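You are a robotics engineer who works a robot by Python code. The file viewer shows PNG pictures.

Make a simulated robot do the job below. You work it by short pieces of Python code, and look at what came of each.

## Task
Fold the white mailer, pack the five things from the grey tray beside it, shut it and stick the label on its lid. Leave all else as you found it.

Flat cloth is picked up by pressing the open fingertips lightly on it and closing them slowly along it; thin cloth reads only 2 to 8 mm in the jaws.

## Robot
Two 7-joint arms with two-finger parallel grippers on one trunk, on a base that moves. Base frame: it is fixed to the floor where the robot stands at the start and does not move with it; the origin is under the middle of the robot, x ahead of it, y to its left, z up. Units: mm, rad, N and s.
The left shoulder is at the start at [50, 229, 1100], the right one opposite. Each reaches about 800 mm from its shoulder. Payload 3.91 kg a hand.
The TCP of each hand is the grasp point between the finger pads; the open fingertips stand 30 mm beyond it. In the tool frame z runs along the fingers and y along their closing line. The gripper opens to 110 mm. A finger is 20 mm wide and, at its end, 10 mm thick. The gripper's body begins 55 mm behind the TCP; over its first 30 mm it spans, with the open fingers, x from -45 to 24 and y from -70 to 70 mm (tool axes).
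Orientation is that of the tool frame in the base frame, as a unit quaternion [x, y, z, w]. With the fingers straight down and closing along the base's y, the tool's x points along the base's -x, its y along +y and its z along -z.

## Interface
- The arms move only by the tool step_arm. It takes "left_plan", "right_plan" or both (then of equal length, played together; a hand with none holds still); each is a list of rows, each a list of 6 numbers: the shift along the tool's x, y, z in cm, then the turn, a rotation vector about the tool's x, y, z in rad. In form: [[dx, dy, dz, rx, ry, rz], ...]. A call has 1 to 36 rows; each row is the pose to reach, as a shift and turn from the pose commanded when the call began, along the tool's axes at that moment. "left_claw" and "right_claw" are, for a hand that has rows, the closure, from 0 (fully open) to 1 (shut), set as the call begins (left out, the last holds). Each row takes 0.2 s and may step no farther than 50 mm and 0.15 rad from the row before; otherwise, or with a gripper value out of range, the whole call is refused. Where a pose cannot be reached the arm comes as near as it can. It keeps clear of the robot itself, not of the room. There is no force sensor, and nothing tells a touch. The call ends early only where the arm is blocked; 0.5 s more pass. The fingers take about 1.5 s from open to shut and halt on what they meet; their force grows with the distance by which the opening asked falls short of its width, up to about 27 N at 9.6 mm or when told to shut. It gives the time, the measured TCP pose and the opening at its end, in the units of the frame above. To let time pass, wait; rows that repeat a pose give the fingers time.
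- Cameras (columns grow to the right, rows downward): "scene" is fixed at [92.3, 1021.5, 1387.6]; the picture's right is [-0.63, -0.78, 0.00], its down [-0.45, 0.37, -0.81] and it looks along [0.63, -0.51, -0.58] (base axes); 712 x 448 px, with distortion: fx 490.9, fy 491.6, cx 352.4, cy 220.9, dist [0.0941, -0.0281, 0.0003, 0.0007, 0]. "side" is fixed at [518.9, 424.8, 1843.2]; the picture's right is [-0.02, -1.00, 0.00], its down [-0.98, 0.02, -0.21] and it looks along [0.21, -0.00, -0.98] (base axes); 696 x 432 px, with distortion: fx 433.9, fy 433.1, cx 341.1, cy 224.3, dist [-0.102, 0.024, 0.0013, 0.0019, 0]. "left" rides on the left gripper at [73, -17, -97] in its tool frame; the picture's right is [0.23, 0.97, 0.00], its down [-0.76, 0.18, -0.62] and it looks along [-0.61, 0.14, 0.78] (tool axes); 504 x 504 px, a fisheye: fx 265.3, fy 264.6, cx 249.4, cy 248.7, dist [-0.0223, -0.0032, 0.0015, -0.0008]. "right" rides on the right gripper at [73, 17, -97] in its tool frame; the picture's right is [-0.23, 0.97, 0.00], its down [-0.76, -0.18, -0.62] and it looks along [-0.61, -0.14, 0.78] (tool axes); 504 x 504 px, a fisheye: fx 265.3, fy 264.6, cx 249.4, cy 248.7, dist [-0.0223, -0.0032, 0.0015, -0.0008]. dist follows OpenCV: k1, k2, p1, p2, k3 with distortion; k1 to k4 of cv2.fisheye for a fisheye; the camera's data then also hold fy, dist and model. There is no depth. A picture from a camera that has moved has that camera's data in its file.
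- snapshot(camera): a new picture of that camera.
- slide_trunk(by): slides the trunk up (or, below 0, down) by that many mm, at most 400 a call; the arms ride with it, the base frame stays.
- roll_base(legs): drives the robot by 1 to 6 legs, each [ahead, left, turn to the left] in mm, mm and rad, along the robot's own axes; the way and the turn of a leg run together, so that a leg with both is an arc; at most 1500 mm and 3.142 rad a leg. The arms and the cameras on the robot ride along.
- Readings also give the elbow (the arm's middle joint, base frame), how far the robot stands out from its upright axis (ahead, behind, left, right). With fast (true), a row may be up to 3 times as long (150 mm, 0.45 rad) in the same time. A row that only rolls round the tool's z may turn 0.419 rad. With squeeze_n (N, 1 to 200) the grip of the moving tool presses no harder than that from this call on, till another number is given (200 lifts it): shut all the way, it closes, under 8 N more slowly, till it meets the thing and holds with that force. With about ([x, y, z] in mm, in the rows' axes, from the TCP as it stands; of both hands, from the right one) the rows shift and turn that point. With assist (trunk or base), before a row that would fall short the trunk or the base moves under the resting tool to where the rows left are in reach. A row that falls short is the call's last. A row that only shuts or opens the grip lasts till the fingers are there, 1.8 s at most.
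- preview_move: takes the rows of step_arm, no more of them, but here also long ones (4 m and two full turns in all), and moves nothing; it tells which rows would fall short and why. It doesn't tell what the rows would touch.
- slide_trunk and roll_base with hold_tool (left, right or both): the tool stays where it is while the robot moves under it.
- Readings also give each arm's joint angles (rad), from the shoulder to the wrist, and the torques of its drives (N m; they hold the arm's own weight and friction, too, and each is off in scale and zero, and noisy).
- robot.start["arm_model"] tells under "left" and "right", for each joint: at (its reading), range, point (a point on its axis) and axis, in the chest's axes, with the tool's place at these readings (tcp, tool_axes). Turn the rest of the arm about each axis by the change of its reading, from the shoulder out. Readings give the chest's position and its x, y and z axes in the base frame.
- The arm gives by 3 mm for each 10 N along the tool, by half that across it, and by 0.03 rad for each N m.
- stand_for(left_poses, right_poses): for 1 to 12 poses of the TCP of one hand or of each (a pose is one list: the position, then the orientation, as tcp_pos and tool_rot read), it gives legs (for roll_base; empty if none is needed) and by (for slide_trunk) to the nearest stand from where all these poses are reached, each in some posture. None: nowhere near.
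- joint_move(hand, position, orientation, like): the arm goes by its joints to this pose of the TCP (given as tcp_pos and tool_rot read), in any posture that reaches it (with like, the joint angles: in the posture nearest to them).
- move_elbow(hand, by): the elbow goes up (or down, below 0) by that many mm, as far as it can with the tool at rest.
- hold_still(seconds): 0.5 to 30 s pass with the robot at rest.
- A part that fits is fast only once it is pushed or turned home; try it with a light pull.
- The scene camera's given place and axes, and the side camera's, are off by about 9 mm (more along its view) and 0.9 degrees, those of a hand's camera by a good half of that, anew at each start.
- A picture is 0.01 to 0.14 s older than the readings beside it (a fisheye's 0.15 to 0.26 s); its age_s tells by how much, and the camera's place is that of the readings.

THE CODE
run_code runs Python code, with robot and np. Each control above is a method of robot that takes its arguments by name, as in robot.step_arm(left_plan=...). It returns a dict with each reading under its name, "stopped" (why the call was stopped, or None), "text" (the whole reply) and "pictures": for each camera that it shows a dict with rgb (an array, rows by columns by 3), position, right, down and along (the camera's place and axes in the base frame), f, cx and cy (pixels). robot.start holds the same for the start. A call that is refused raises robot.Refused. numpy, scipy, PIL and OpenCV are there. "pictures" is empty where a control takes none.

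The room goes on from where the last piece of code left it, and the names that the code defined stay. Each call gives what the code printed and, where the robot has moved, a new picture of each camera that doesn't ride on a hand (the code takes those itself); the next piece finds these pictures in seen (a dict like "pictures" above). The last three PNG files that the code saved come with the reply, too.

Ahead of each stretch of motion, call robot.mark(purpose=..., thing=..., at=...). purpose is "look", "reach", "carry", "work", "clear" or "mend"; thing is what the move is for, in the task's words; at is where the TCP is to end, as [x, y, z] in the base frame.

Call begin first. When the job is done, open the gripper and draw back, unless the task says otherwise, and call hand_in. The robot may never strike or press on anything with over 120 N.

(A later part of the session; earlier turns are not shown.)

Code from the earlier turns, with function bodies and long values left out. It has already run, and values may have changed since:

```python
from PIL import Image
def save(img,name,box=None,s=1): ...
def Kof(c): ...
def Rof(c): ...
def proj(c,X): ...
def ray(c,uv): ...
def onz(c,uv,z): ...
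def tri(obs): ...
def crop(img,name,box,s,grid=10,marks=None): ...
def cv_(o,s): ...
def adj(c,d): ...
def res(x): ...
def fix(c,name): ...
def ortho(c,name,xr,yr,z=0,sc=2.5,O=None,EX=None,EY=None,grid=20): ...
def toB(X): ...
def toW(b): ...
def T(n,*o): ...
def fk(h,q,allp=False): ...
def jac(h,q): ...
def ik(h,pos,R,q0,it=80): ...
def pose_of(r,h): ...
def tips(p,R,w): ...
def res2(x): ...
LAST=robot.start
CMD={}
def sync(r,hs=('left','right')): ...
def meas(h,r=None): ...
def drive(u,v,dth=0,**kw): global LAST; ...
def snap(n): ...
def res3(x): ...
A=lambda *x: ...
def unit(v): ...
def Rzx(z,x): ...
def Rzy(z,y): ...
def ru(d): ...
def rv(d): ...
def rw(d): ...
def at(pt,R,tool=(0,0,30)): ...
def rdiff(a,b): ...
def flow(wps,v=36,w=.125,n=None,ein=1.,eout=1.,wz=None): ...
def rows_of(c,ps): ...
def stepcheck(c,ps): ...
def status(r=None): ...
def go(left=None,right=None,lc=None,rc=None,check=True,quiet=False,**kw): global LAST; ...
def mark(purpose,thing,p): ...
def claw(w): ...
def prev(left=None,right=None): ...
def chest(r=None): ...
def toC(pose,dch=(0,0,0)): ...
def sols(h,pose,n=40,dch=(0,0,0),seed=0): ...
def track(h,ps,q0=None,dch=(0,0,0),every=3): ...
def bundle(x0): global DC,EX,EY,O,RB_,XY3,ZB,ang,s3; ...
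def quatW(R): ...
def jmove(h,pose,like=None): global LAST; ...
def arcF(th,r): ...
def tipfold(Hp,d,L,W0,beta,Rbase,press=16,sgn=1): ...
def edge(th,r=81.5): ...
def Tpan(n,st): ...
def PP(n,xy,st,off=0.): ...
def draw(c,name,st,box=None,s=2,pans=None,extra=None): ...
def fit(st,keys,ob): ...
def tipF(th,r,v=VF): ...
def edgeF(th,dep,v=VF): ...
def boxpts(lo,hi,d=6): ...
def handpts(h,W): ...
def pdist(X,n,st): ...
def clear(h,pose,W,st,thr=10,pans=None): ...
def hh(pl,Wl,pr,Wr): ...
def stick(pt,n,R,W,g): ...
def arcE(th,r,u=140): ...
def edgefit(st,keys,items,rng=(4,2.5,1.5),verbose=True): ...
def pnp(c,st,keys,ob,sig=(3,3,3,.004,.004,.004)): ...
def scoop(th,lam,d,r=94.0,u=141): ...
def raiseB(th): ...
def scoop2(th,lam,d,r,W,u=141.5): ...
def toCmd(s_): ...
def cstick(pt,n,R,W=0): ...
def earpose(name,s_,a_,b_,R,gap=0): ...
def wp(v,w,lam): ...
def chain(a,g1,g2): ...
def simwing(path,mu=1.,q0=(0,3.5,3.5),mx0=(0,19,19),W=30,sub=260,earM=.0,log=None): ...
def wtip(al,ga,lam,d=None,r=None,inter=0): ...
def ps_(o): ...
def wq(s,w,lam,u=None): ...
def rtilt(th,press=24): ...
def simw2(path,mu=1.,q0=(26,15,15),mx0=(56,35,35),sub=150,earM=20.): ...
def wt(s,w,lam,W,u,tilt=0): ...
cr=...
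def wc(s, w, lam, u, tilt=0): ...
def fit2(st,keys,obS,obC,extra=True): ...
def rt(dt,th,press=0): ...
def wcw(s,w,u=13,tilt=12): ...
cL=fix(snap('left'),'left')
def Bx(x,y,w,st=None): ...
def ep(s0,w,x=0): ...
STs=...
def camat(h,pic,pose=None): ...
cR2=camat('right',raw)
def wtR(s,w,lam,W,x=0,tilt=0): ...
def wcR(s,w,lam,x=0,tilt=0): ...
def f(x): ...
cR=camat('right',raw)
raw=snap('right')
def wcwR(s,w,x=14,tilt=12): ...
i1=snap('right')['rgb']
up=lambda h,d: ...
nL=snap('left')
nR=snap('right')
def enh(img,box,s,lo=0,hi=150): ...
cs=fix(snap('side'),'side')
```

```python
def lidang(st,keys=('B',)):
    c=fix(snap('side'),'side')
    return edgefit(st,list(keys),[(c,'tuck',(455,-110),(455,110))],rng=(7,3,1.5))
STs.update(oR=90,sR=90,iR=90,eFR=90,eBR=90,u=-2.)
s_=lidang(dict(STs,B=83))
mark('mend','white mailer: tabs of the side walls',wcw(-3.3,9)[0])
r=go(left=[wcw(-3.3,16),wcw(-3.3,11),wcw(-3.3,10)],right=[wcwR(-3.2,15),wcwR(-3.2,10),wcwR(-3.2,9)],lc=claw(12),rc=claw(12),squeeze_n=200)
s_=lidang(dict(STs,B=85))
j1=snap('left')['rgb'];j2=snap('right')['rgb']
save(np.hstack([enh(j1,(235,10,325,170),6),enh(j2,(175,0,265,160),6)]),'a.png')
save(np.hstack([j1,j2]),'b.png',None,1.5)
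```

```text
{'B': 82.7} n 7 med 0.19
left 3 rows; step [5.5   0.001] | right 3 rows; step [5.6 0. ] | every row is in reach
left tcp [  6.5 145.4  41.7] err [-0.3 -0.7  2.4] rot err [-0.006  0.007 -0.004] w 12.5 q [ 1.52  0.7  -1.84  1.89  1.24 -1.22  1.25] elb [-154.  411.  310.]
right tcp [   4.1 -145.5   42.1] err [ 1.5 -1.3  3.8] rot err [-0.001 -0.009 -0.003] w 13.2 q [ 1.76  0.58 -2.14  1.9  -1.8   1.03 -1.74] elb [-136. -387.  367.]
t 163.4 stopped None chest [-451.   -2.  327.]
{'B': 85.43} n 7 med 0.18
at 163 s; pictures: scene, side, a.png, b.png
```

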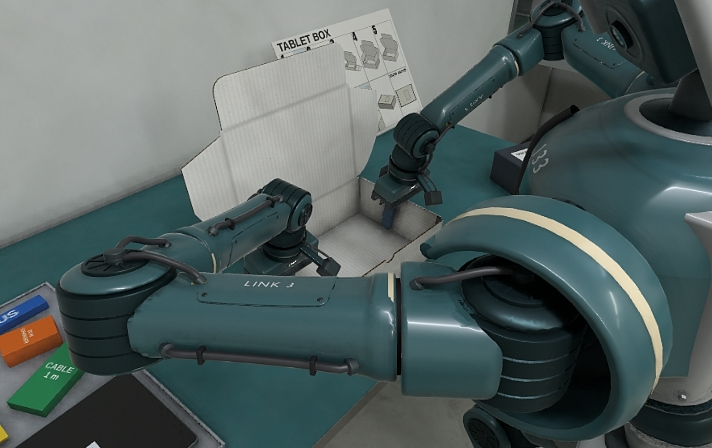

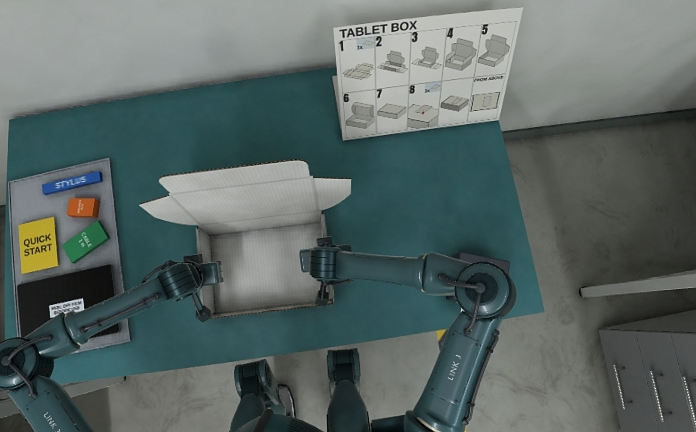

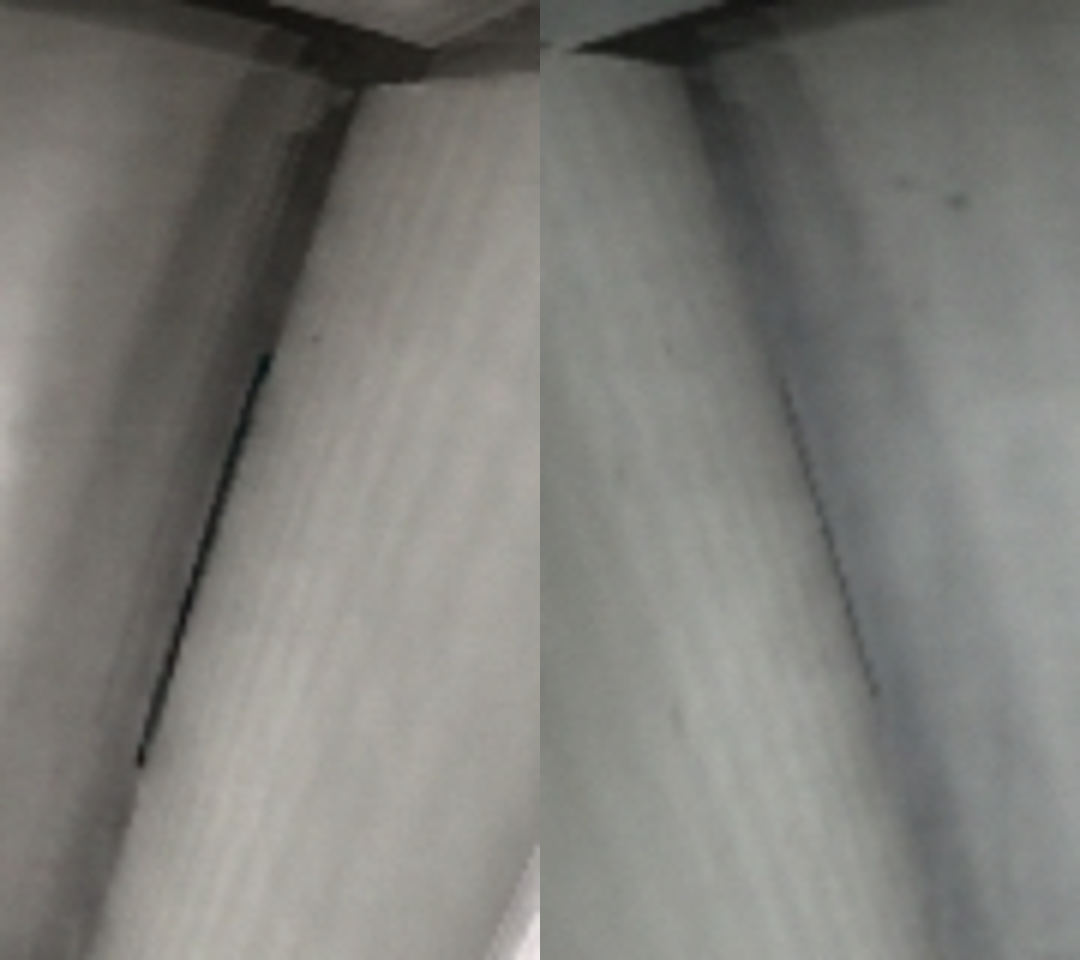

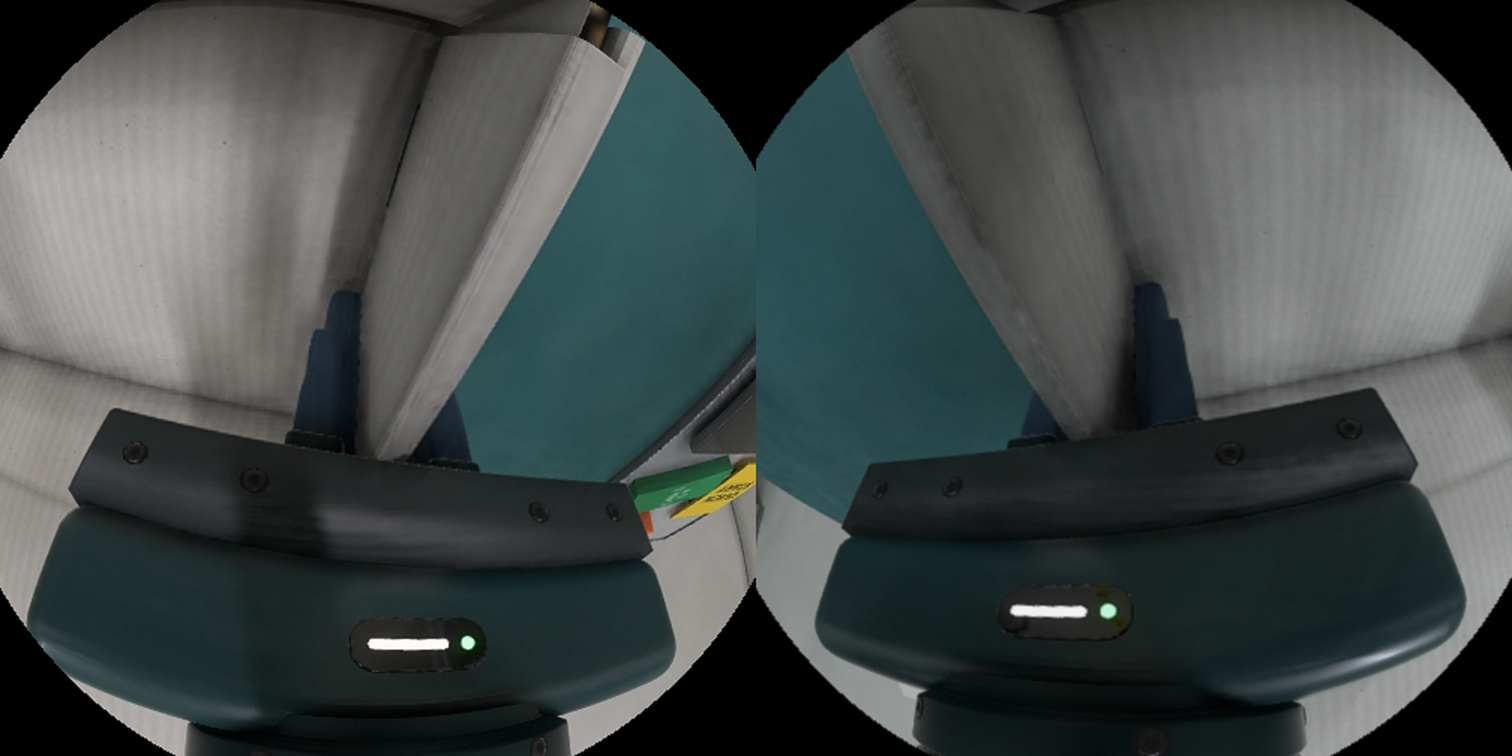

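```python
mark('work','white mailer: tabs of the side walls',wcw(-3.3,0)[0])
r=go(left=[CMD['left']],right=[CMD['right']],lc=1,rc=1,squeeze_n=9,check=False)
k1=snap('left')['rgb'];k2=snap('right')['rgb']
r=go(left=[wcw(-3.3,w_) for w_ in(6,2,-1.5,-2)],right=[wcwR(-3.2,w_) for w_ in(5,1,-2.5,-3)],check=False)
s_=lidang(dict(STs,B=86))
j1=snap('left')['rgb'];j2=snap('right')['rgb']
save(np.hstack([enh(k1,(245,10,305,170),6),enh(j1,(245,10,305,170),6),enh(k2,(185,0,245,160),6),enh(j2,(185,0,245,160),6)]),'a.png')
save(np.hstack([j1,j2]),'b.png',None,1.5)
print(r['text'][-500:])
```

```text
left tcp [  6.2 145.4  41.6] err [-0.6 -0.8  2.3] rot err [-0.     0.003 -0.003] w 9.0 q [ 1.52  0.7  -1.84  1.89  1.24 -1.23  1.26] elb [-154.  411.  310.]
right tcp [   3.4 -145.5   43.6] err [ 0.8 -1.3  5.3] rot err [-0.001 -0.007 -0.005] w 8.7 q [ 1.76  0.58 -2.14  1.89 -1.8   1.03 -1.74] elb [-140. -391.  369.]
t 164.5 stopped None chest [-451.   -3.  327.]
left tcp [  6.6 144.1  39.2] err [-0.2 -2.  11.9] rot err [-0.001 -0.001 -0.001] w 9.1 q [ 1.52  0.69 -1.84  1.88  1.23 -1.22  1.25] elb [-146.  408.  308.]
right tcp [   3.4 -146.3   40.8] err [ 0.8 -2.1 14.5] rot err [ 0.001 -0.009 -0.005] w 8.8 q [ 1.75  0.58 -2.14  1.88 -1.8   1.03 -1.74] elb [-137. -390.  365.]
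t 165.6 stopped None chest [-454.   -2.  328.]
{'B': 85.49} n 7 med 0.2
, -1.745]
right_joint torques: [3.39, -2.15, 0.11, 2.38, 0.34, -1.53, 0.19]
right_elbow: [552.9, 193.0, 1143.7]
left joints allow a turn about the tool's z of: [4.363, -1.745]
right joints allow a turn about the tool's z of: [4.887, -1.222]
trunk travel left (down, up): [-327.0, 176.0]
robot x, y, heading: [191.7, 538.1, 0.121]
stands out: [488.0, 295.0, 477.0, 456.0]
chest position: [189.9, 537.9, 1106.9]
chest axes: [[0.9926, 0.1214, 0.0043], [-0.1214, 0.9926, 0.0008], [-0.0041, -0.0013, 1.0]]
at 166 s; pictures: scene, side, a.png, b.png
```

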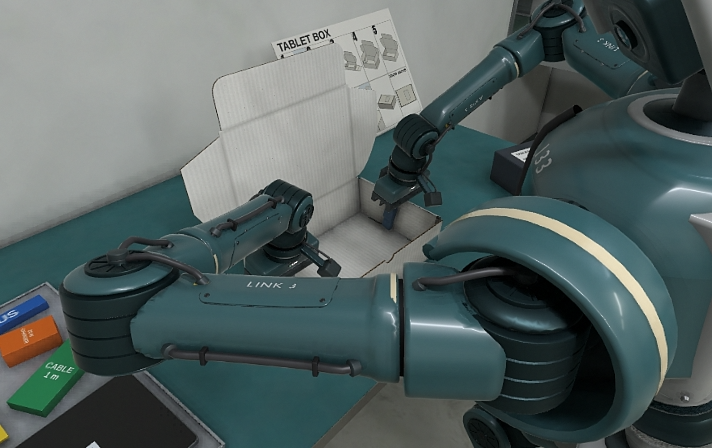

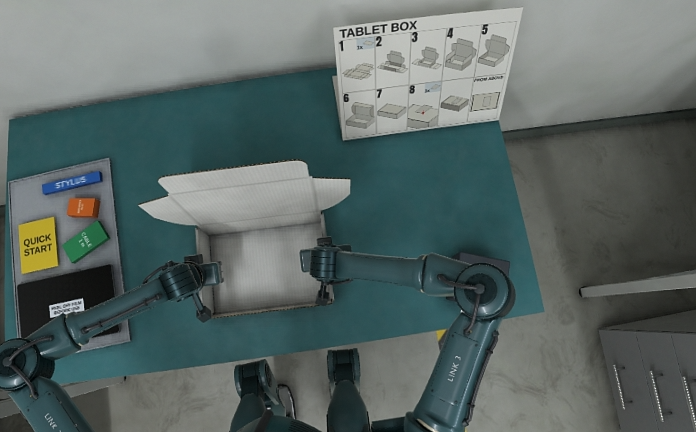

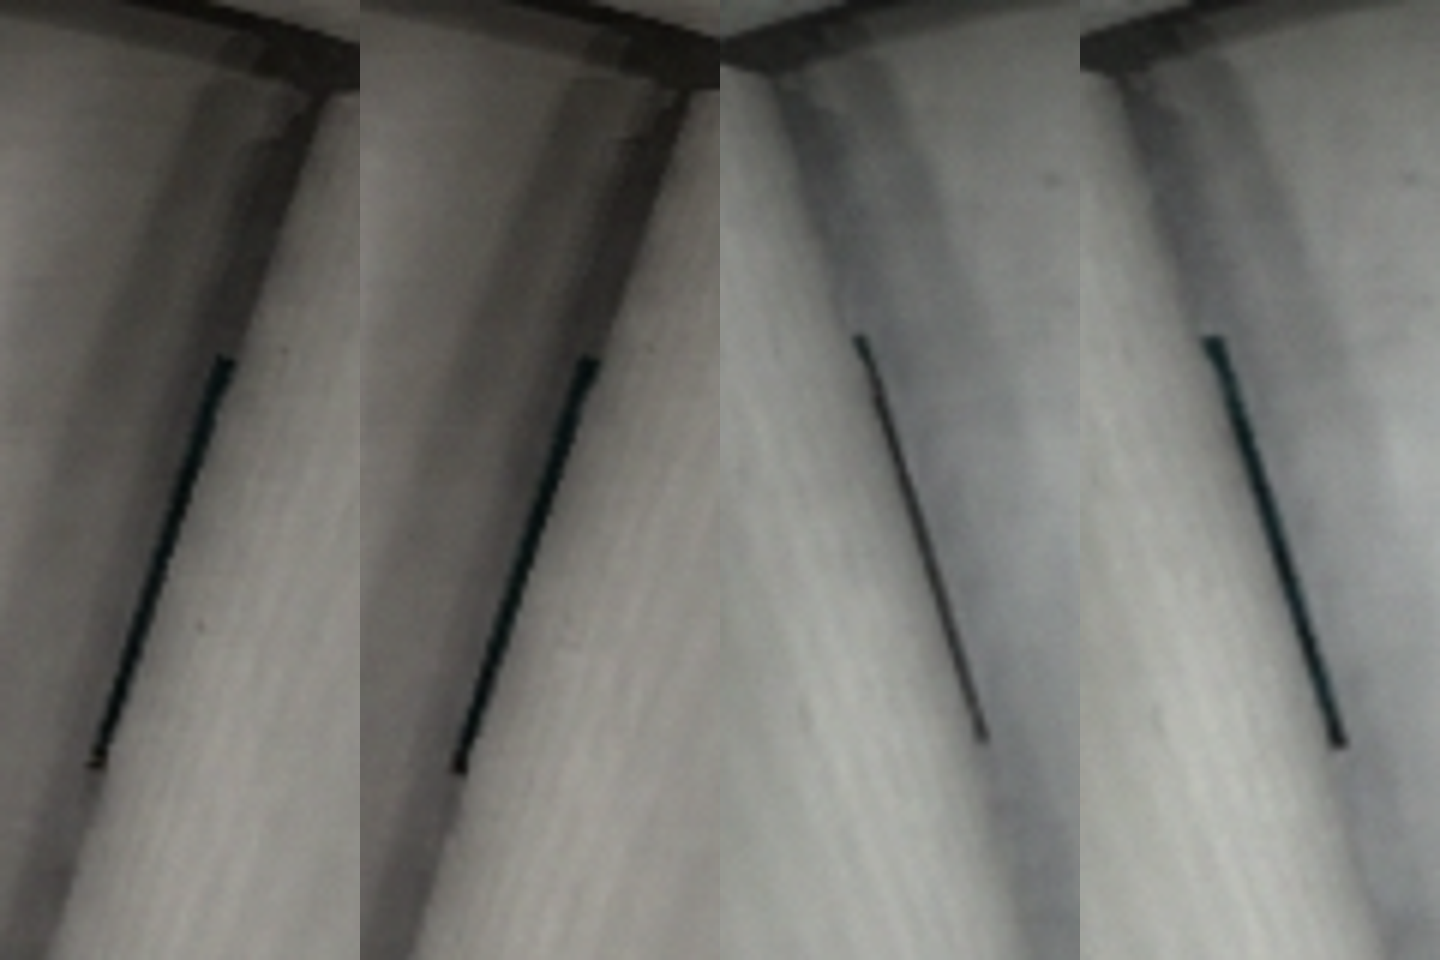

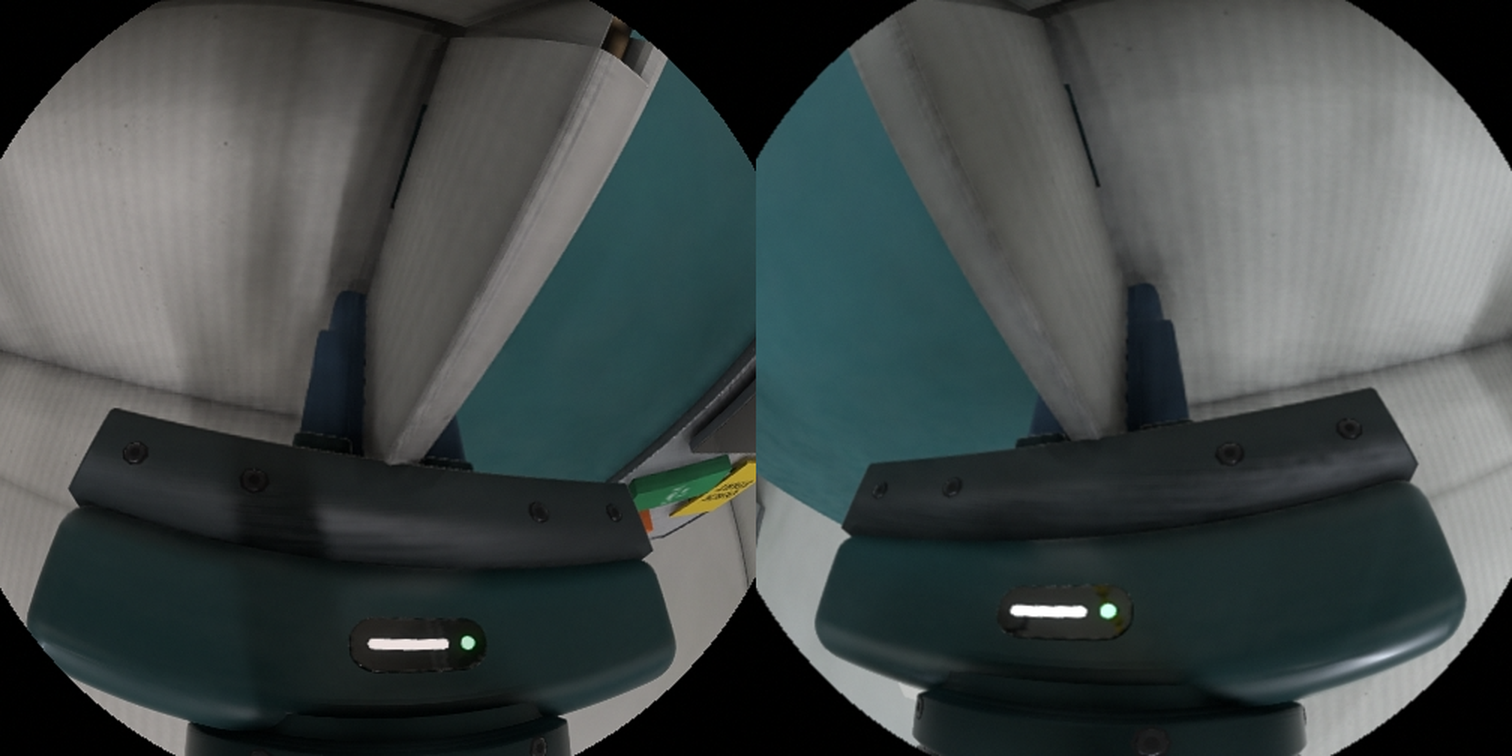

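```python
print([k for k in r if k not in ('left_tcp_pos',)])
bx=(370,0,460,90)
save(np.vstack([np.hstack([enh(nL['rgb'],bx,6,0,200),enh(cL['rgb'],bx,6,0,200)]),np.hstack([enh(k1,bx,6,0,200),enh(j1,bx,6,0,200)])]),'a.png')
bx=(220,255,340,330)
save(np.vstack([np.hstack([enh(nL['rgb'],bx,5,0,200),enh(cL['rgb'],bx,5,0,200)]),np.hstack([enh(k1,bx,5,0,200),enh(j1,bx,5,0,200)])]),'b.png')
```

```text
['stopped', 'text', 'time', 'left_tool_rot', 'left_width', 'left_joint angles', 'left_joint torques', 'left_elbow', 'right_tcp_pos', 'right_tool_rot', 'right_width', 'right_joint angles', 'right_joint torques', 'right_elbow', "left joints allow a turn about the tool's z of", "right joints allow a turn about the tool's z of", 'trunk travel left (down, up)', 'robot x, y, heading', 'stands out', 'chest position', 'chest axes', 'pictures']
at 166 s; pictures: a.png, b.png
```

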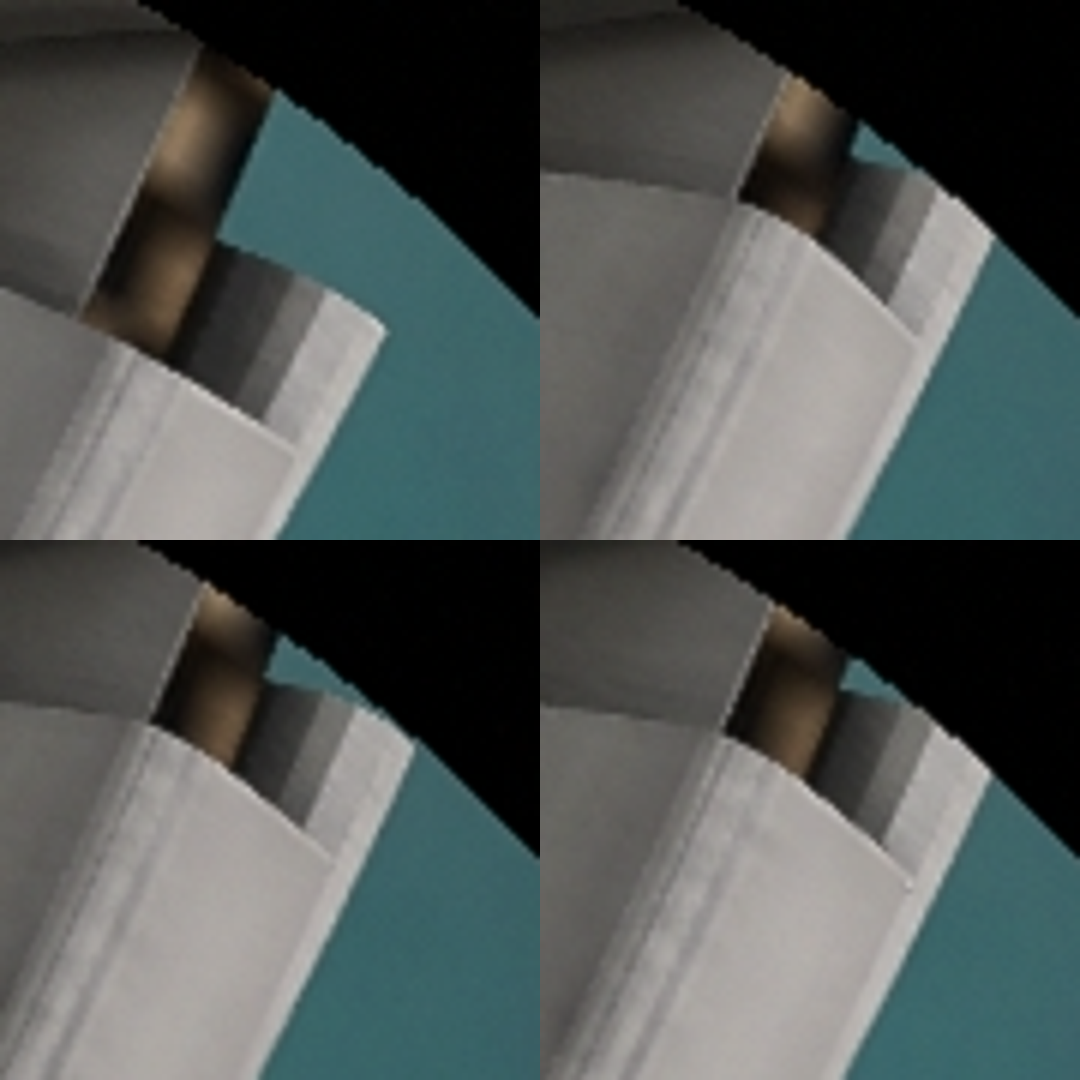

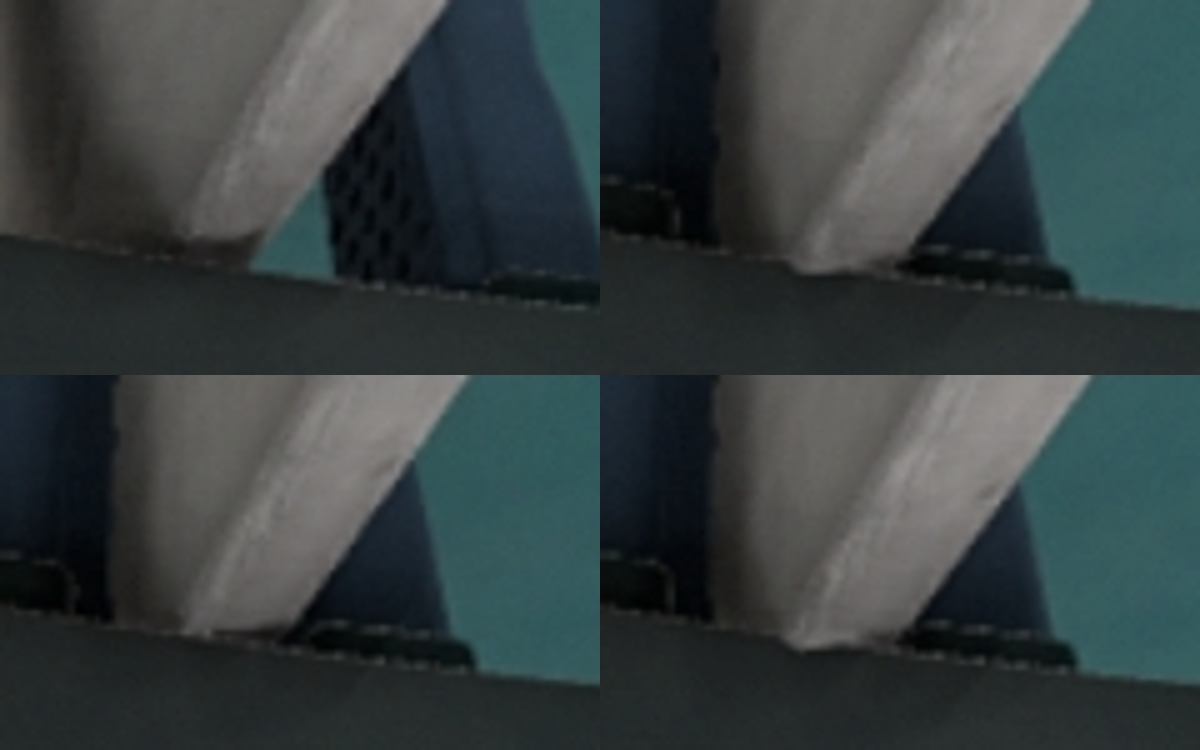

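```python
cO=fix(cr,'right')
ortho(cO,'a.png',(-85,-25),(-160,-125),z=3.2,sc=16,grid=5)
now=snap('left');cN=camat('left',now,meas('left'));ortho(cN,'b.png',(-85,-25),(128,153),z=3.2,sc=16,grid=5)
nowR=snap('right');cNR=camat('right',nowR,meas('right'));ortho(cNR,'c.png',(-85,-25),(-153,-128),z=3.2,sc=16,grid=5)
print(toB(cO['position']),toB(cN['position']),toB(cNR['position']))
ims=[Image.open(n) for n in('a.png','b.png','c.png')]
im=Image.new('RGB',(sum(i.width for i in ims),ims[0].height));x=0
for i in ims: im.paste(i,(x,0));x+=i.width
im=Image.fromarray(np.clip(np.array(im)*1.6,0,255).astype(np.uint8));im.save('d.png')
```

```text
[ -92.096 -121.965  107.499] [-86.045 130.524 118.737] [ -88.042 -124.141  122.252]
at 166 s; pictures: b.png, c.png, d.png
```

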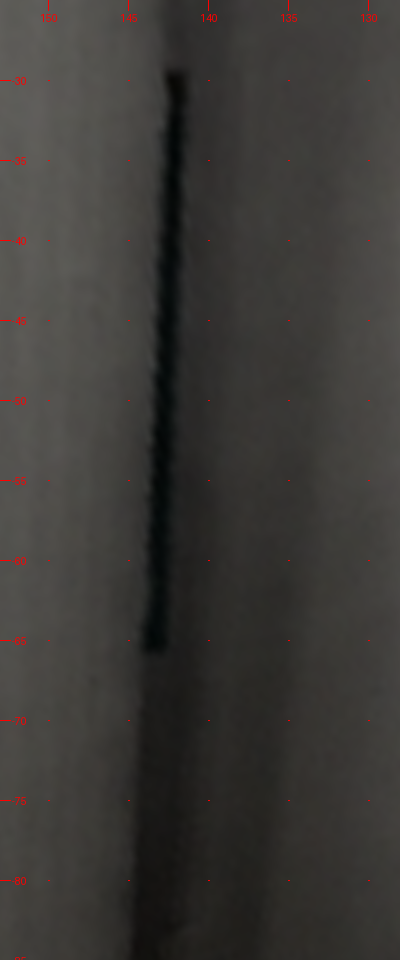

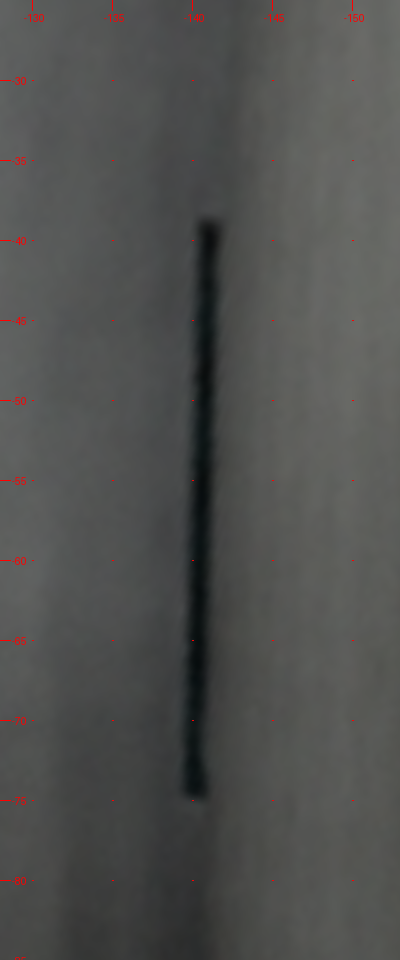

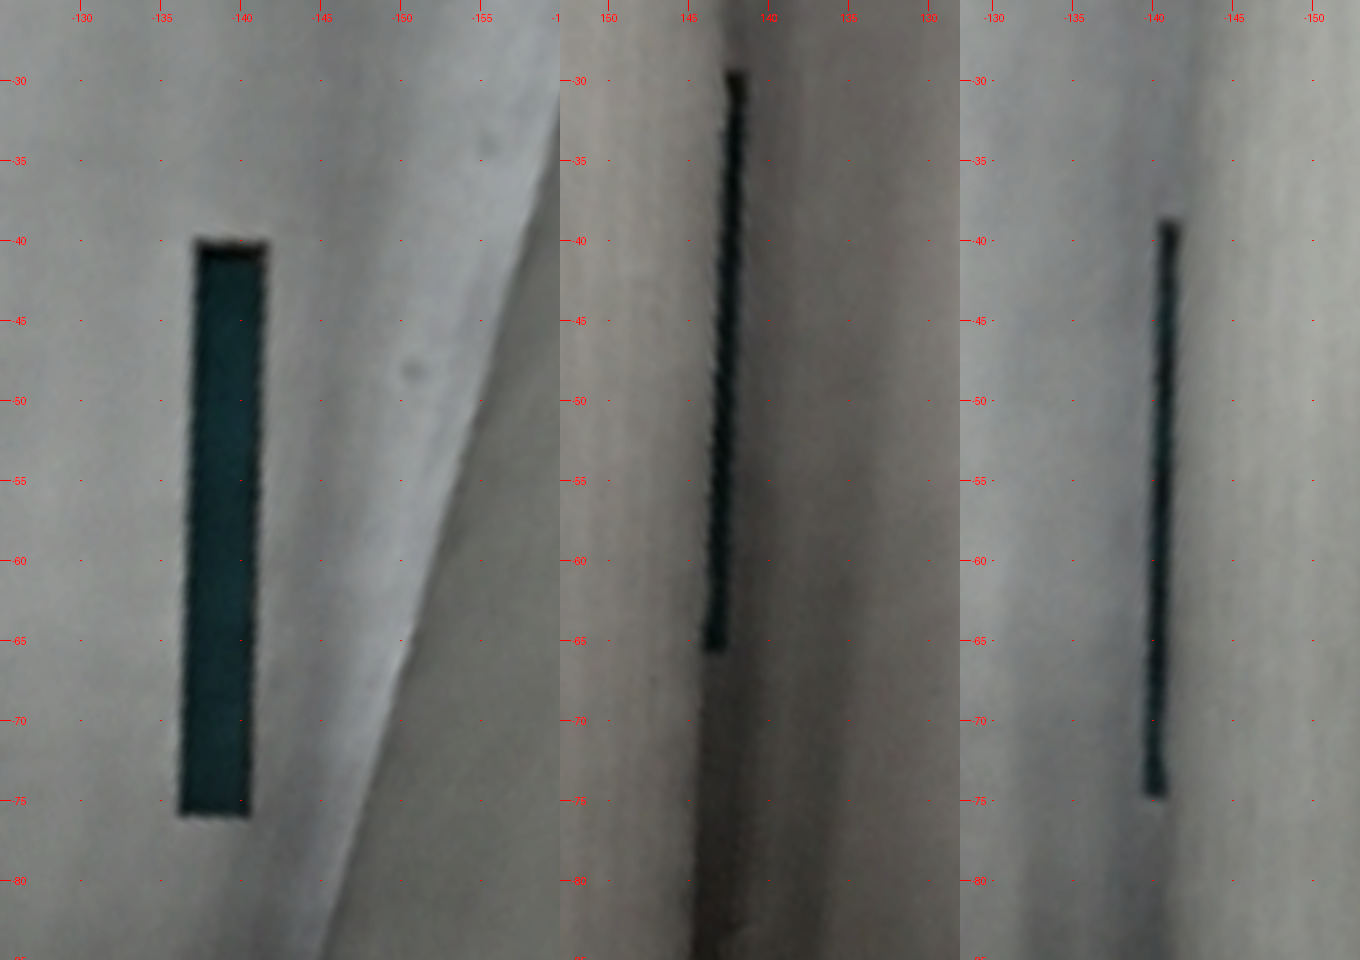

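```python
mark('clear','white mailer: side walls',wcw(-3.3,17)[0])
r=go(left=[CMD['left']],right=[CMD['right']],lc=claw(28),rc=claw(28),squeeze_n=200,check=False)
k1=snap('left')['rgb'];k2=snap('right')['rgb'];s_=lidang(dict(STs,B=86))
save(np.hstack([k1,k2]),'a.png',None,1.5)
save(np.hstack([enh(k1,(235,10,305,170),6),enh(k2,(185,0,255,160),6)]),'b.png')
```

```text
left tcp [  4.7 144.9  37.3] err [-2.1 -1.3 10. ] rot err [-0.002  0.009 -0.002] w 28.0 q [ 1.51  0.69 -1.84  1.88  1.24 -1.22  1.25] elb [-146.  409.  307.]
right tcp [   3.4 -143.8   37.5] err [ 0.8  0.4 11.2] rot err [0.013 0.006 0.002] w 27.9 q [ 1.75  0.59 -2.14  1.88 -1.79  1.02 -1.77] elb [-138. -391.  364.]
t 166.9 stopped None chest [-453.   -2.  327.]
{'B': 85.79} n 7 med 0.2
at 168 s; pictures: scene, side, a.png, b.png
```

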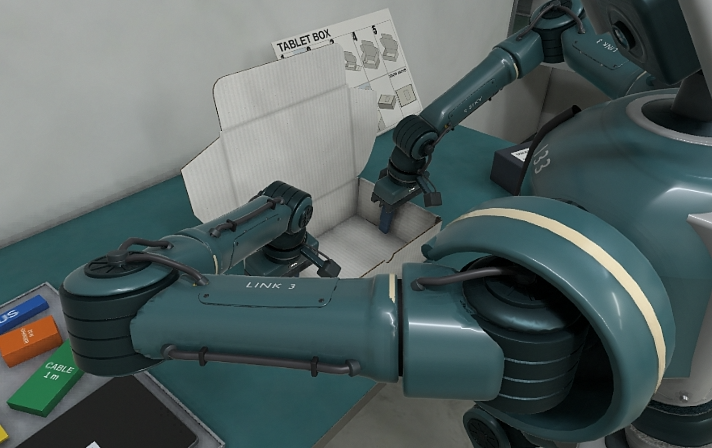

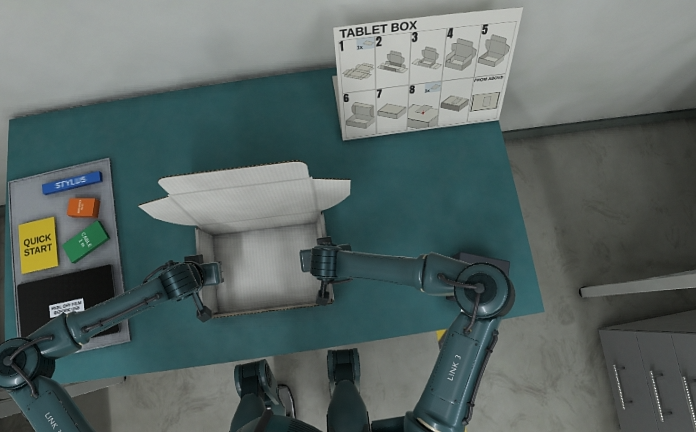

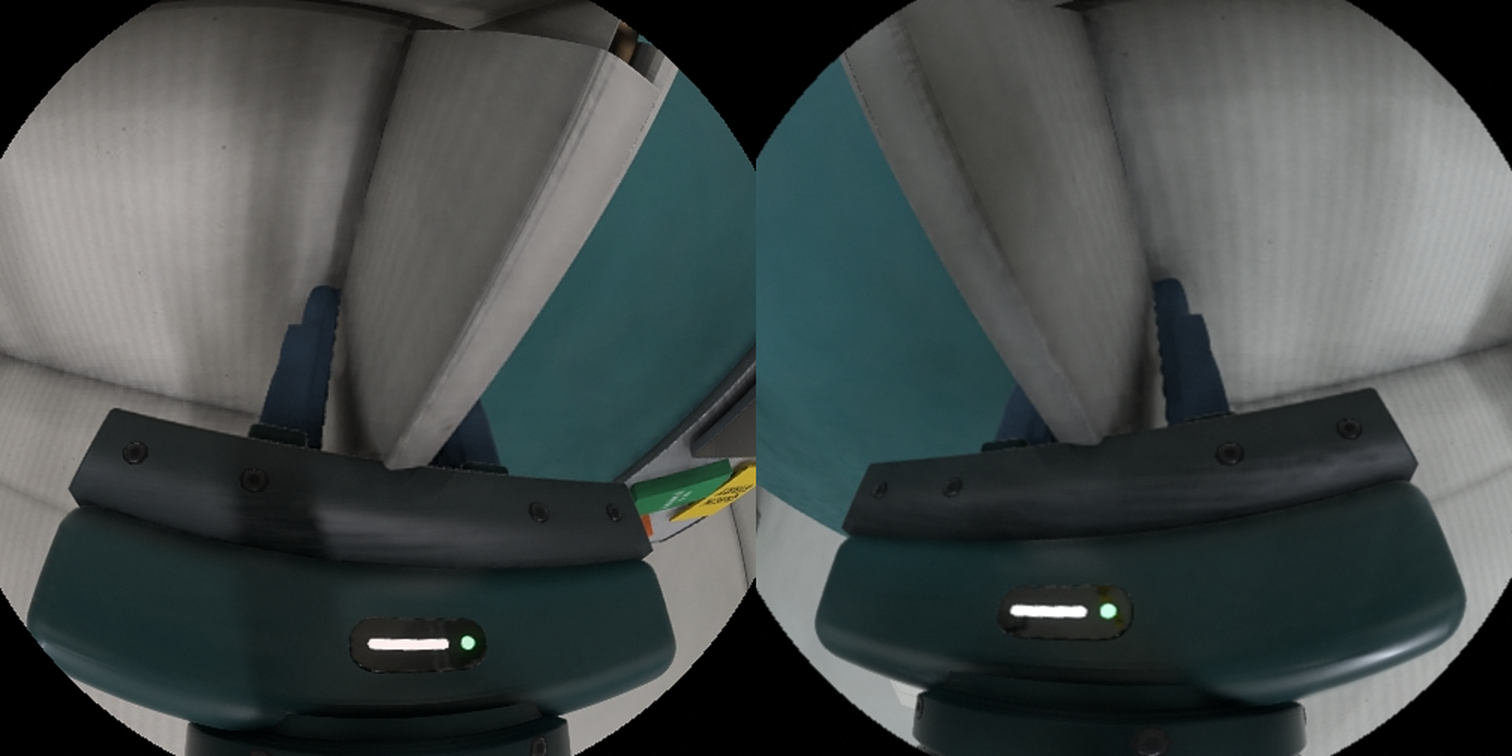

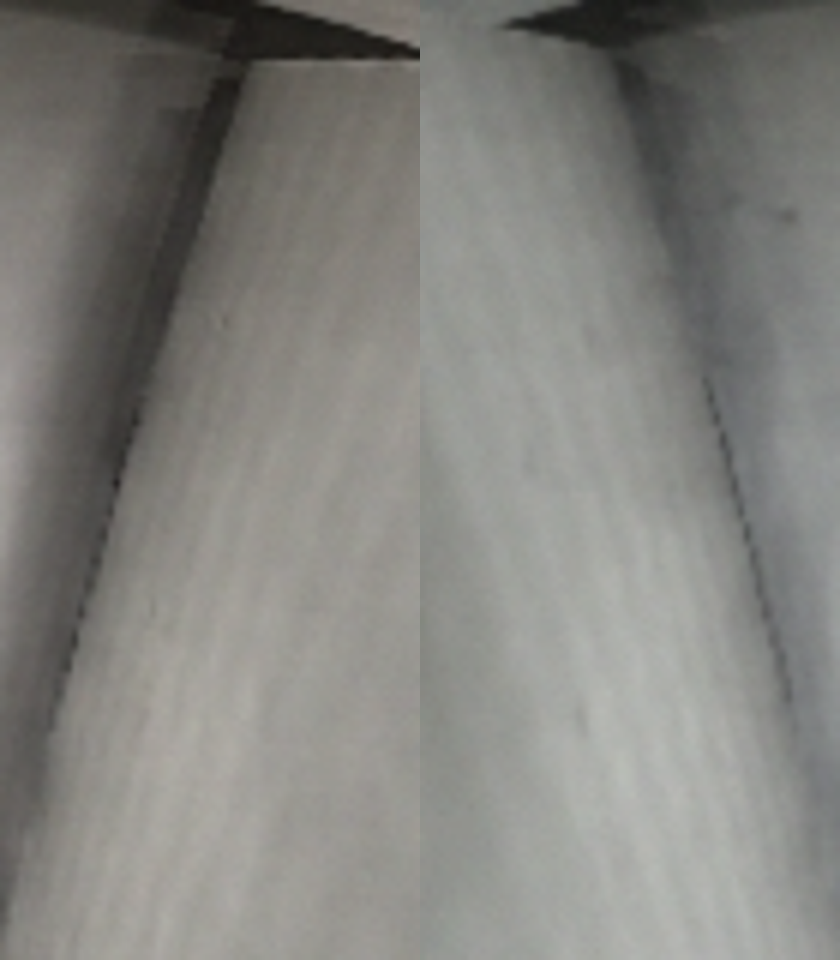

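```python
save(np.vstack([enh(k1,(240,285,320,325),13,10,170),enh(k2,(170,270,250,310),13,10,170)]),'a.png')
save(np.hstack([enh(k1,(370,0,460,90),7,0,200),enh(k2,(45,0,135,90),7,0,200)]),'b.png')
cs=fix(snap('side'),'side')
s_=edgefit(dict(STs,F=86),['F'],[(cs,'F',(-181.5,-100),(-181.5,-20)),(cs,'F',(-181.5,20),(-181.5,100))],rng=(3,2,1.5))
draw(cs,'c.png',dict(STs,B=85.8,F=86),(180,200,360,330),6,pans=['oL','oR','F','B','base'])
```

```text
{'F': 85.92} n 14 med 0.18
at 168 s; pictures: a.png, b.png, c.png
```

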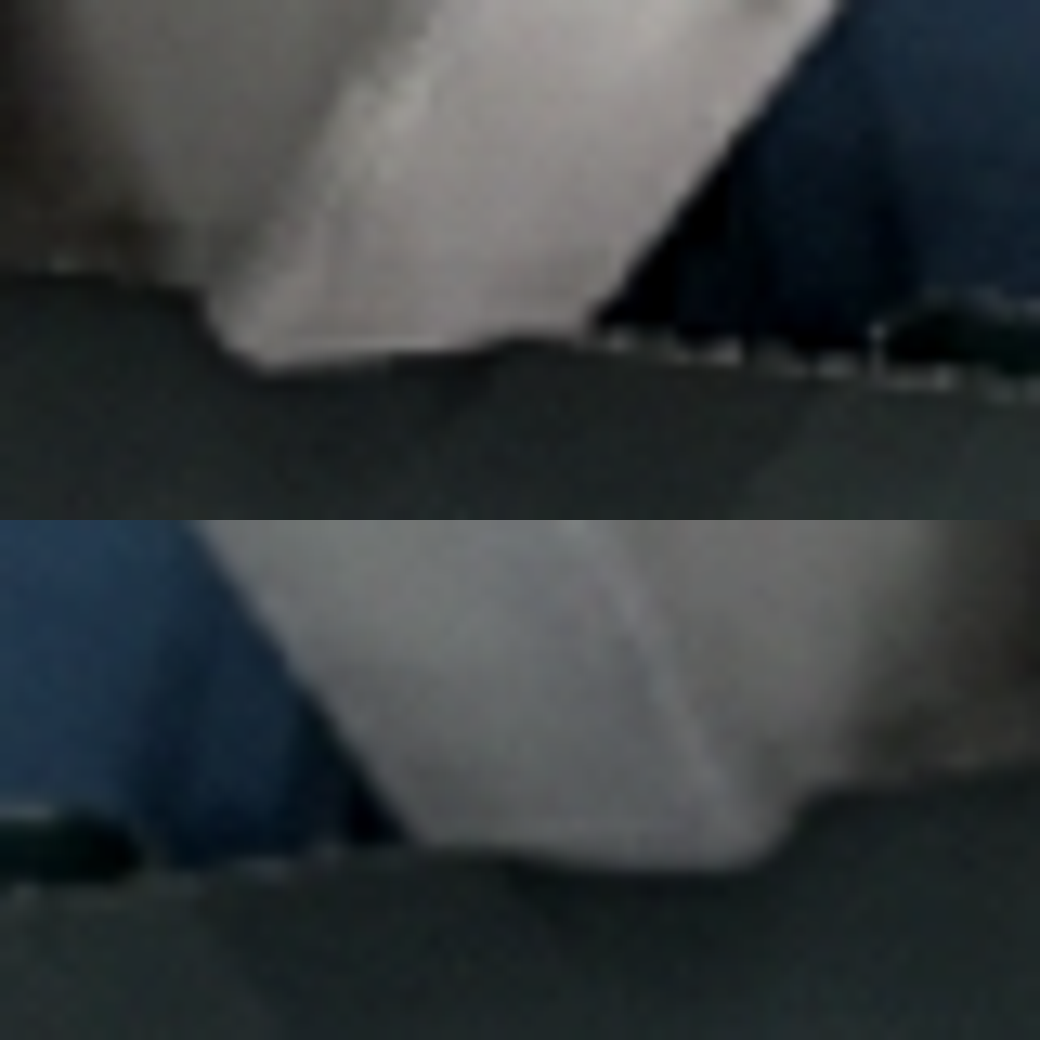

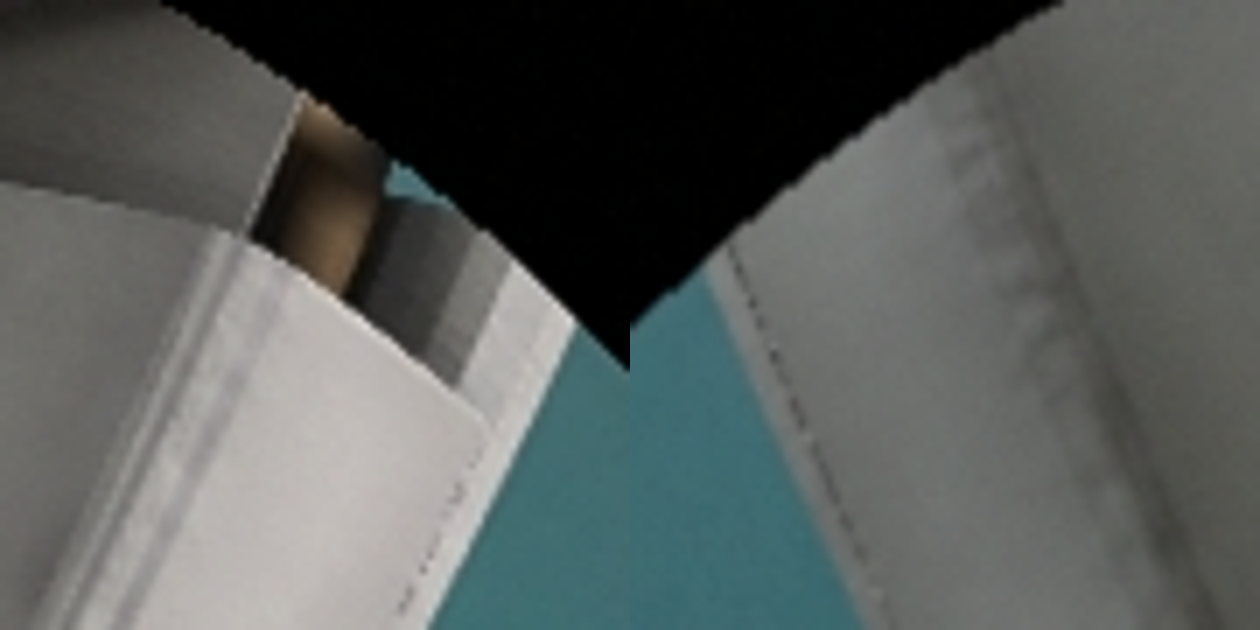

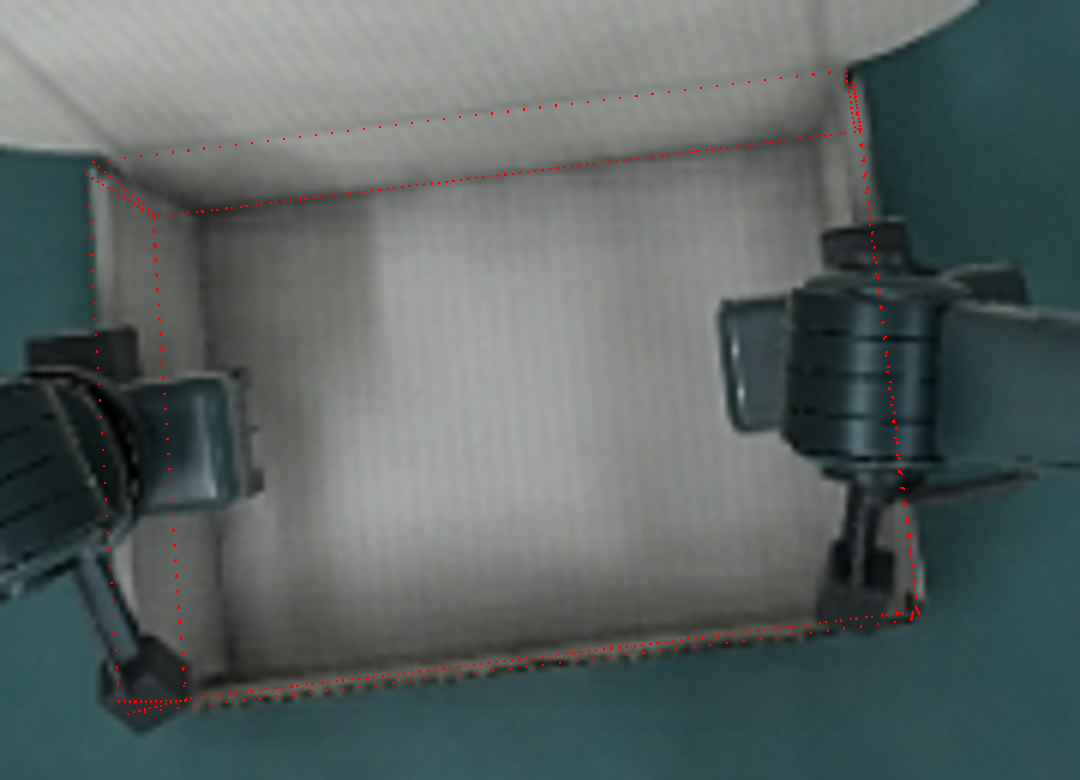

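```python
mark('mend','white mailer: tabs of the side walls',CMD['left'][0])
r=go(left=[CMD['left']],right=[CMD['right']],lc=claw(10.4),rc=claw(10.4),squeeze_n=12,check=False)
m1=snap('left')['rgb'];m2=snap('right')['rgb'];s_=lidang(dict(STs,B=86))
save(np.vstack([enh(m1,(240,285,320,325),13,10,170),enh(m2,(170,270,250,310),13,10,170)]),'a.png')
save(np.hstack([enh(m1,(235,10,305,170),6),enh(m2,(185,0,255,160),6)]),'b.png')
print([l for l in r['text'].split('\n') if l.split(':')[0] not in r])
```

```text
left tcp [  5.1 143.8  36.4] err [-1.6 -2.4  9.1] rot err [-0.02   0.012 -0.003] w 11.9 q [ 1.51  0.7  -1.84  1.88  1.24 -1.21  1.24] elb [-151.  410.  308.]
right tcp [   3.7 -142.2   37.4] err [ 1.1  2.  11.1] rot err [0.027 0.003 0.01 ] w 16.9 q [ 1.74  0.59 -2.14  1.88 -1.79  1.   -1.78] elb [-140. -390.  363.]
t 169.4 stopped None chest [-453.   -2.  327.]
{'B': 85.6} n 7 med 0.07
[]
at 169 s; pictures: scene, side, a.png, b.png
```

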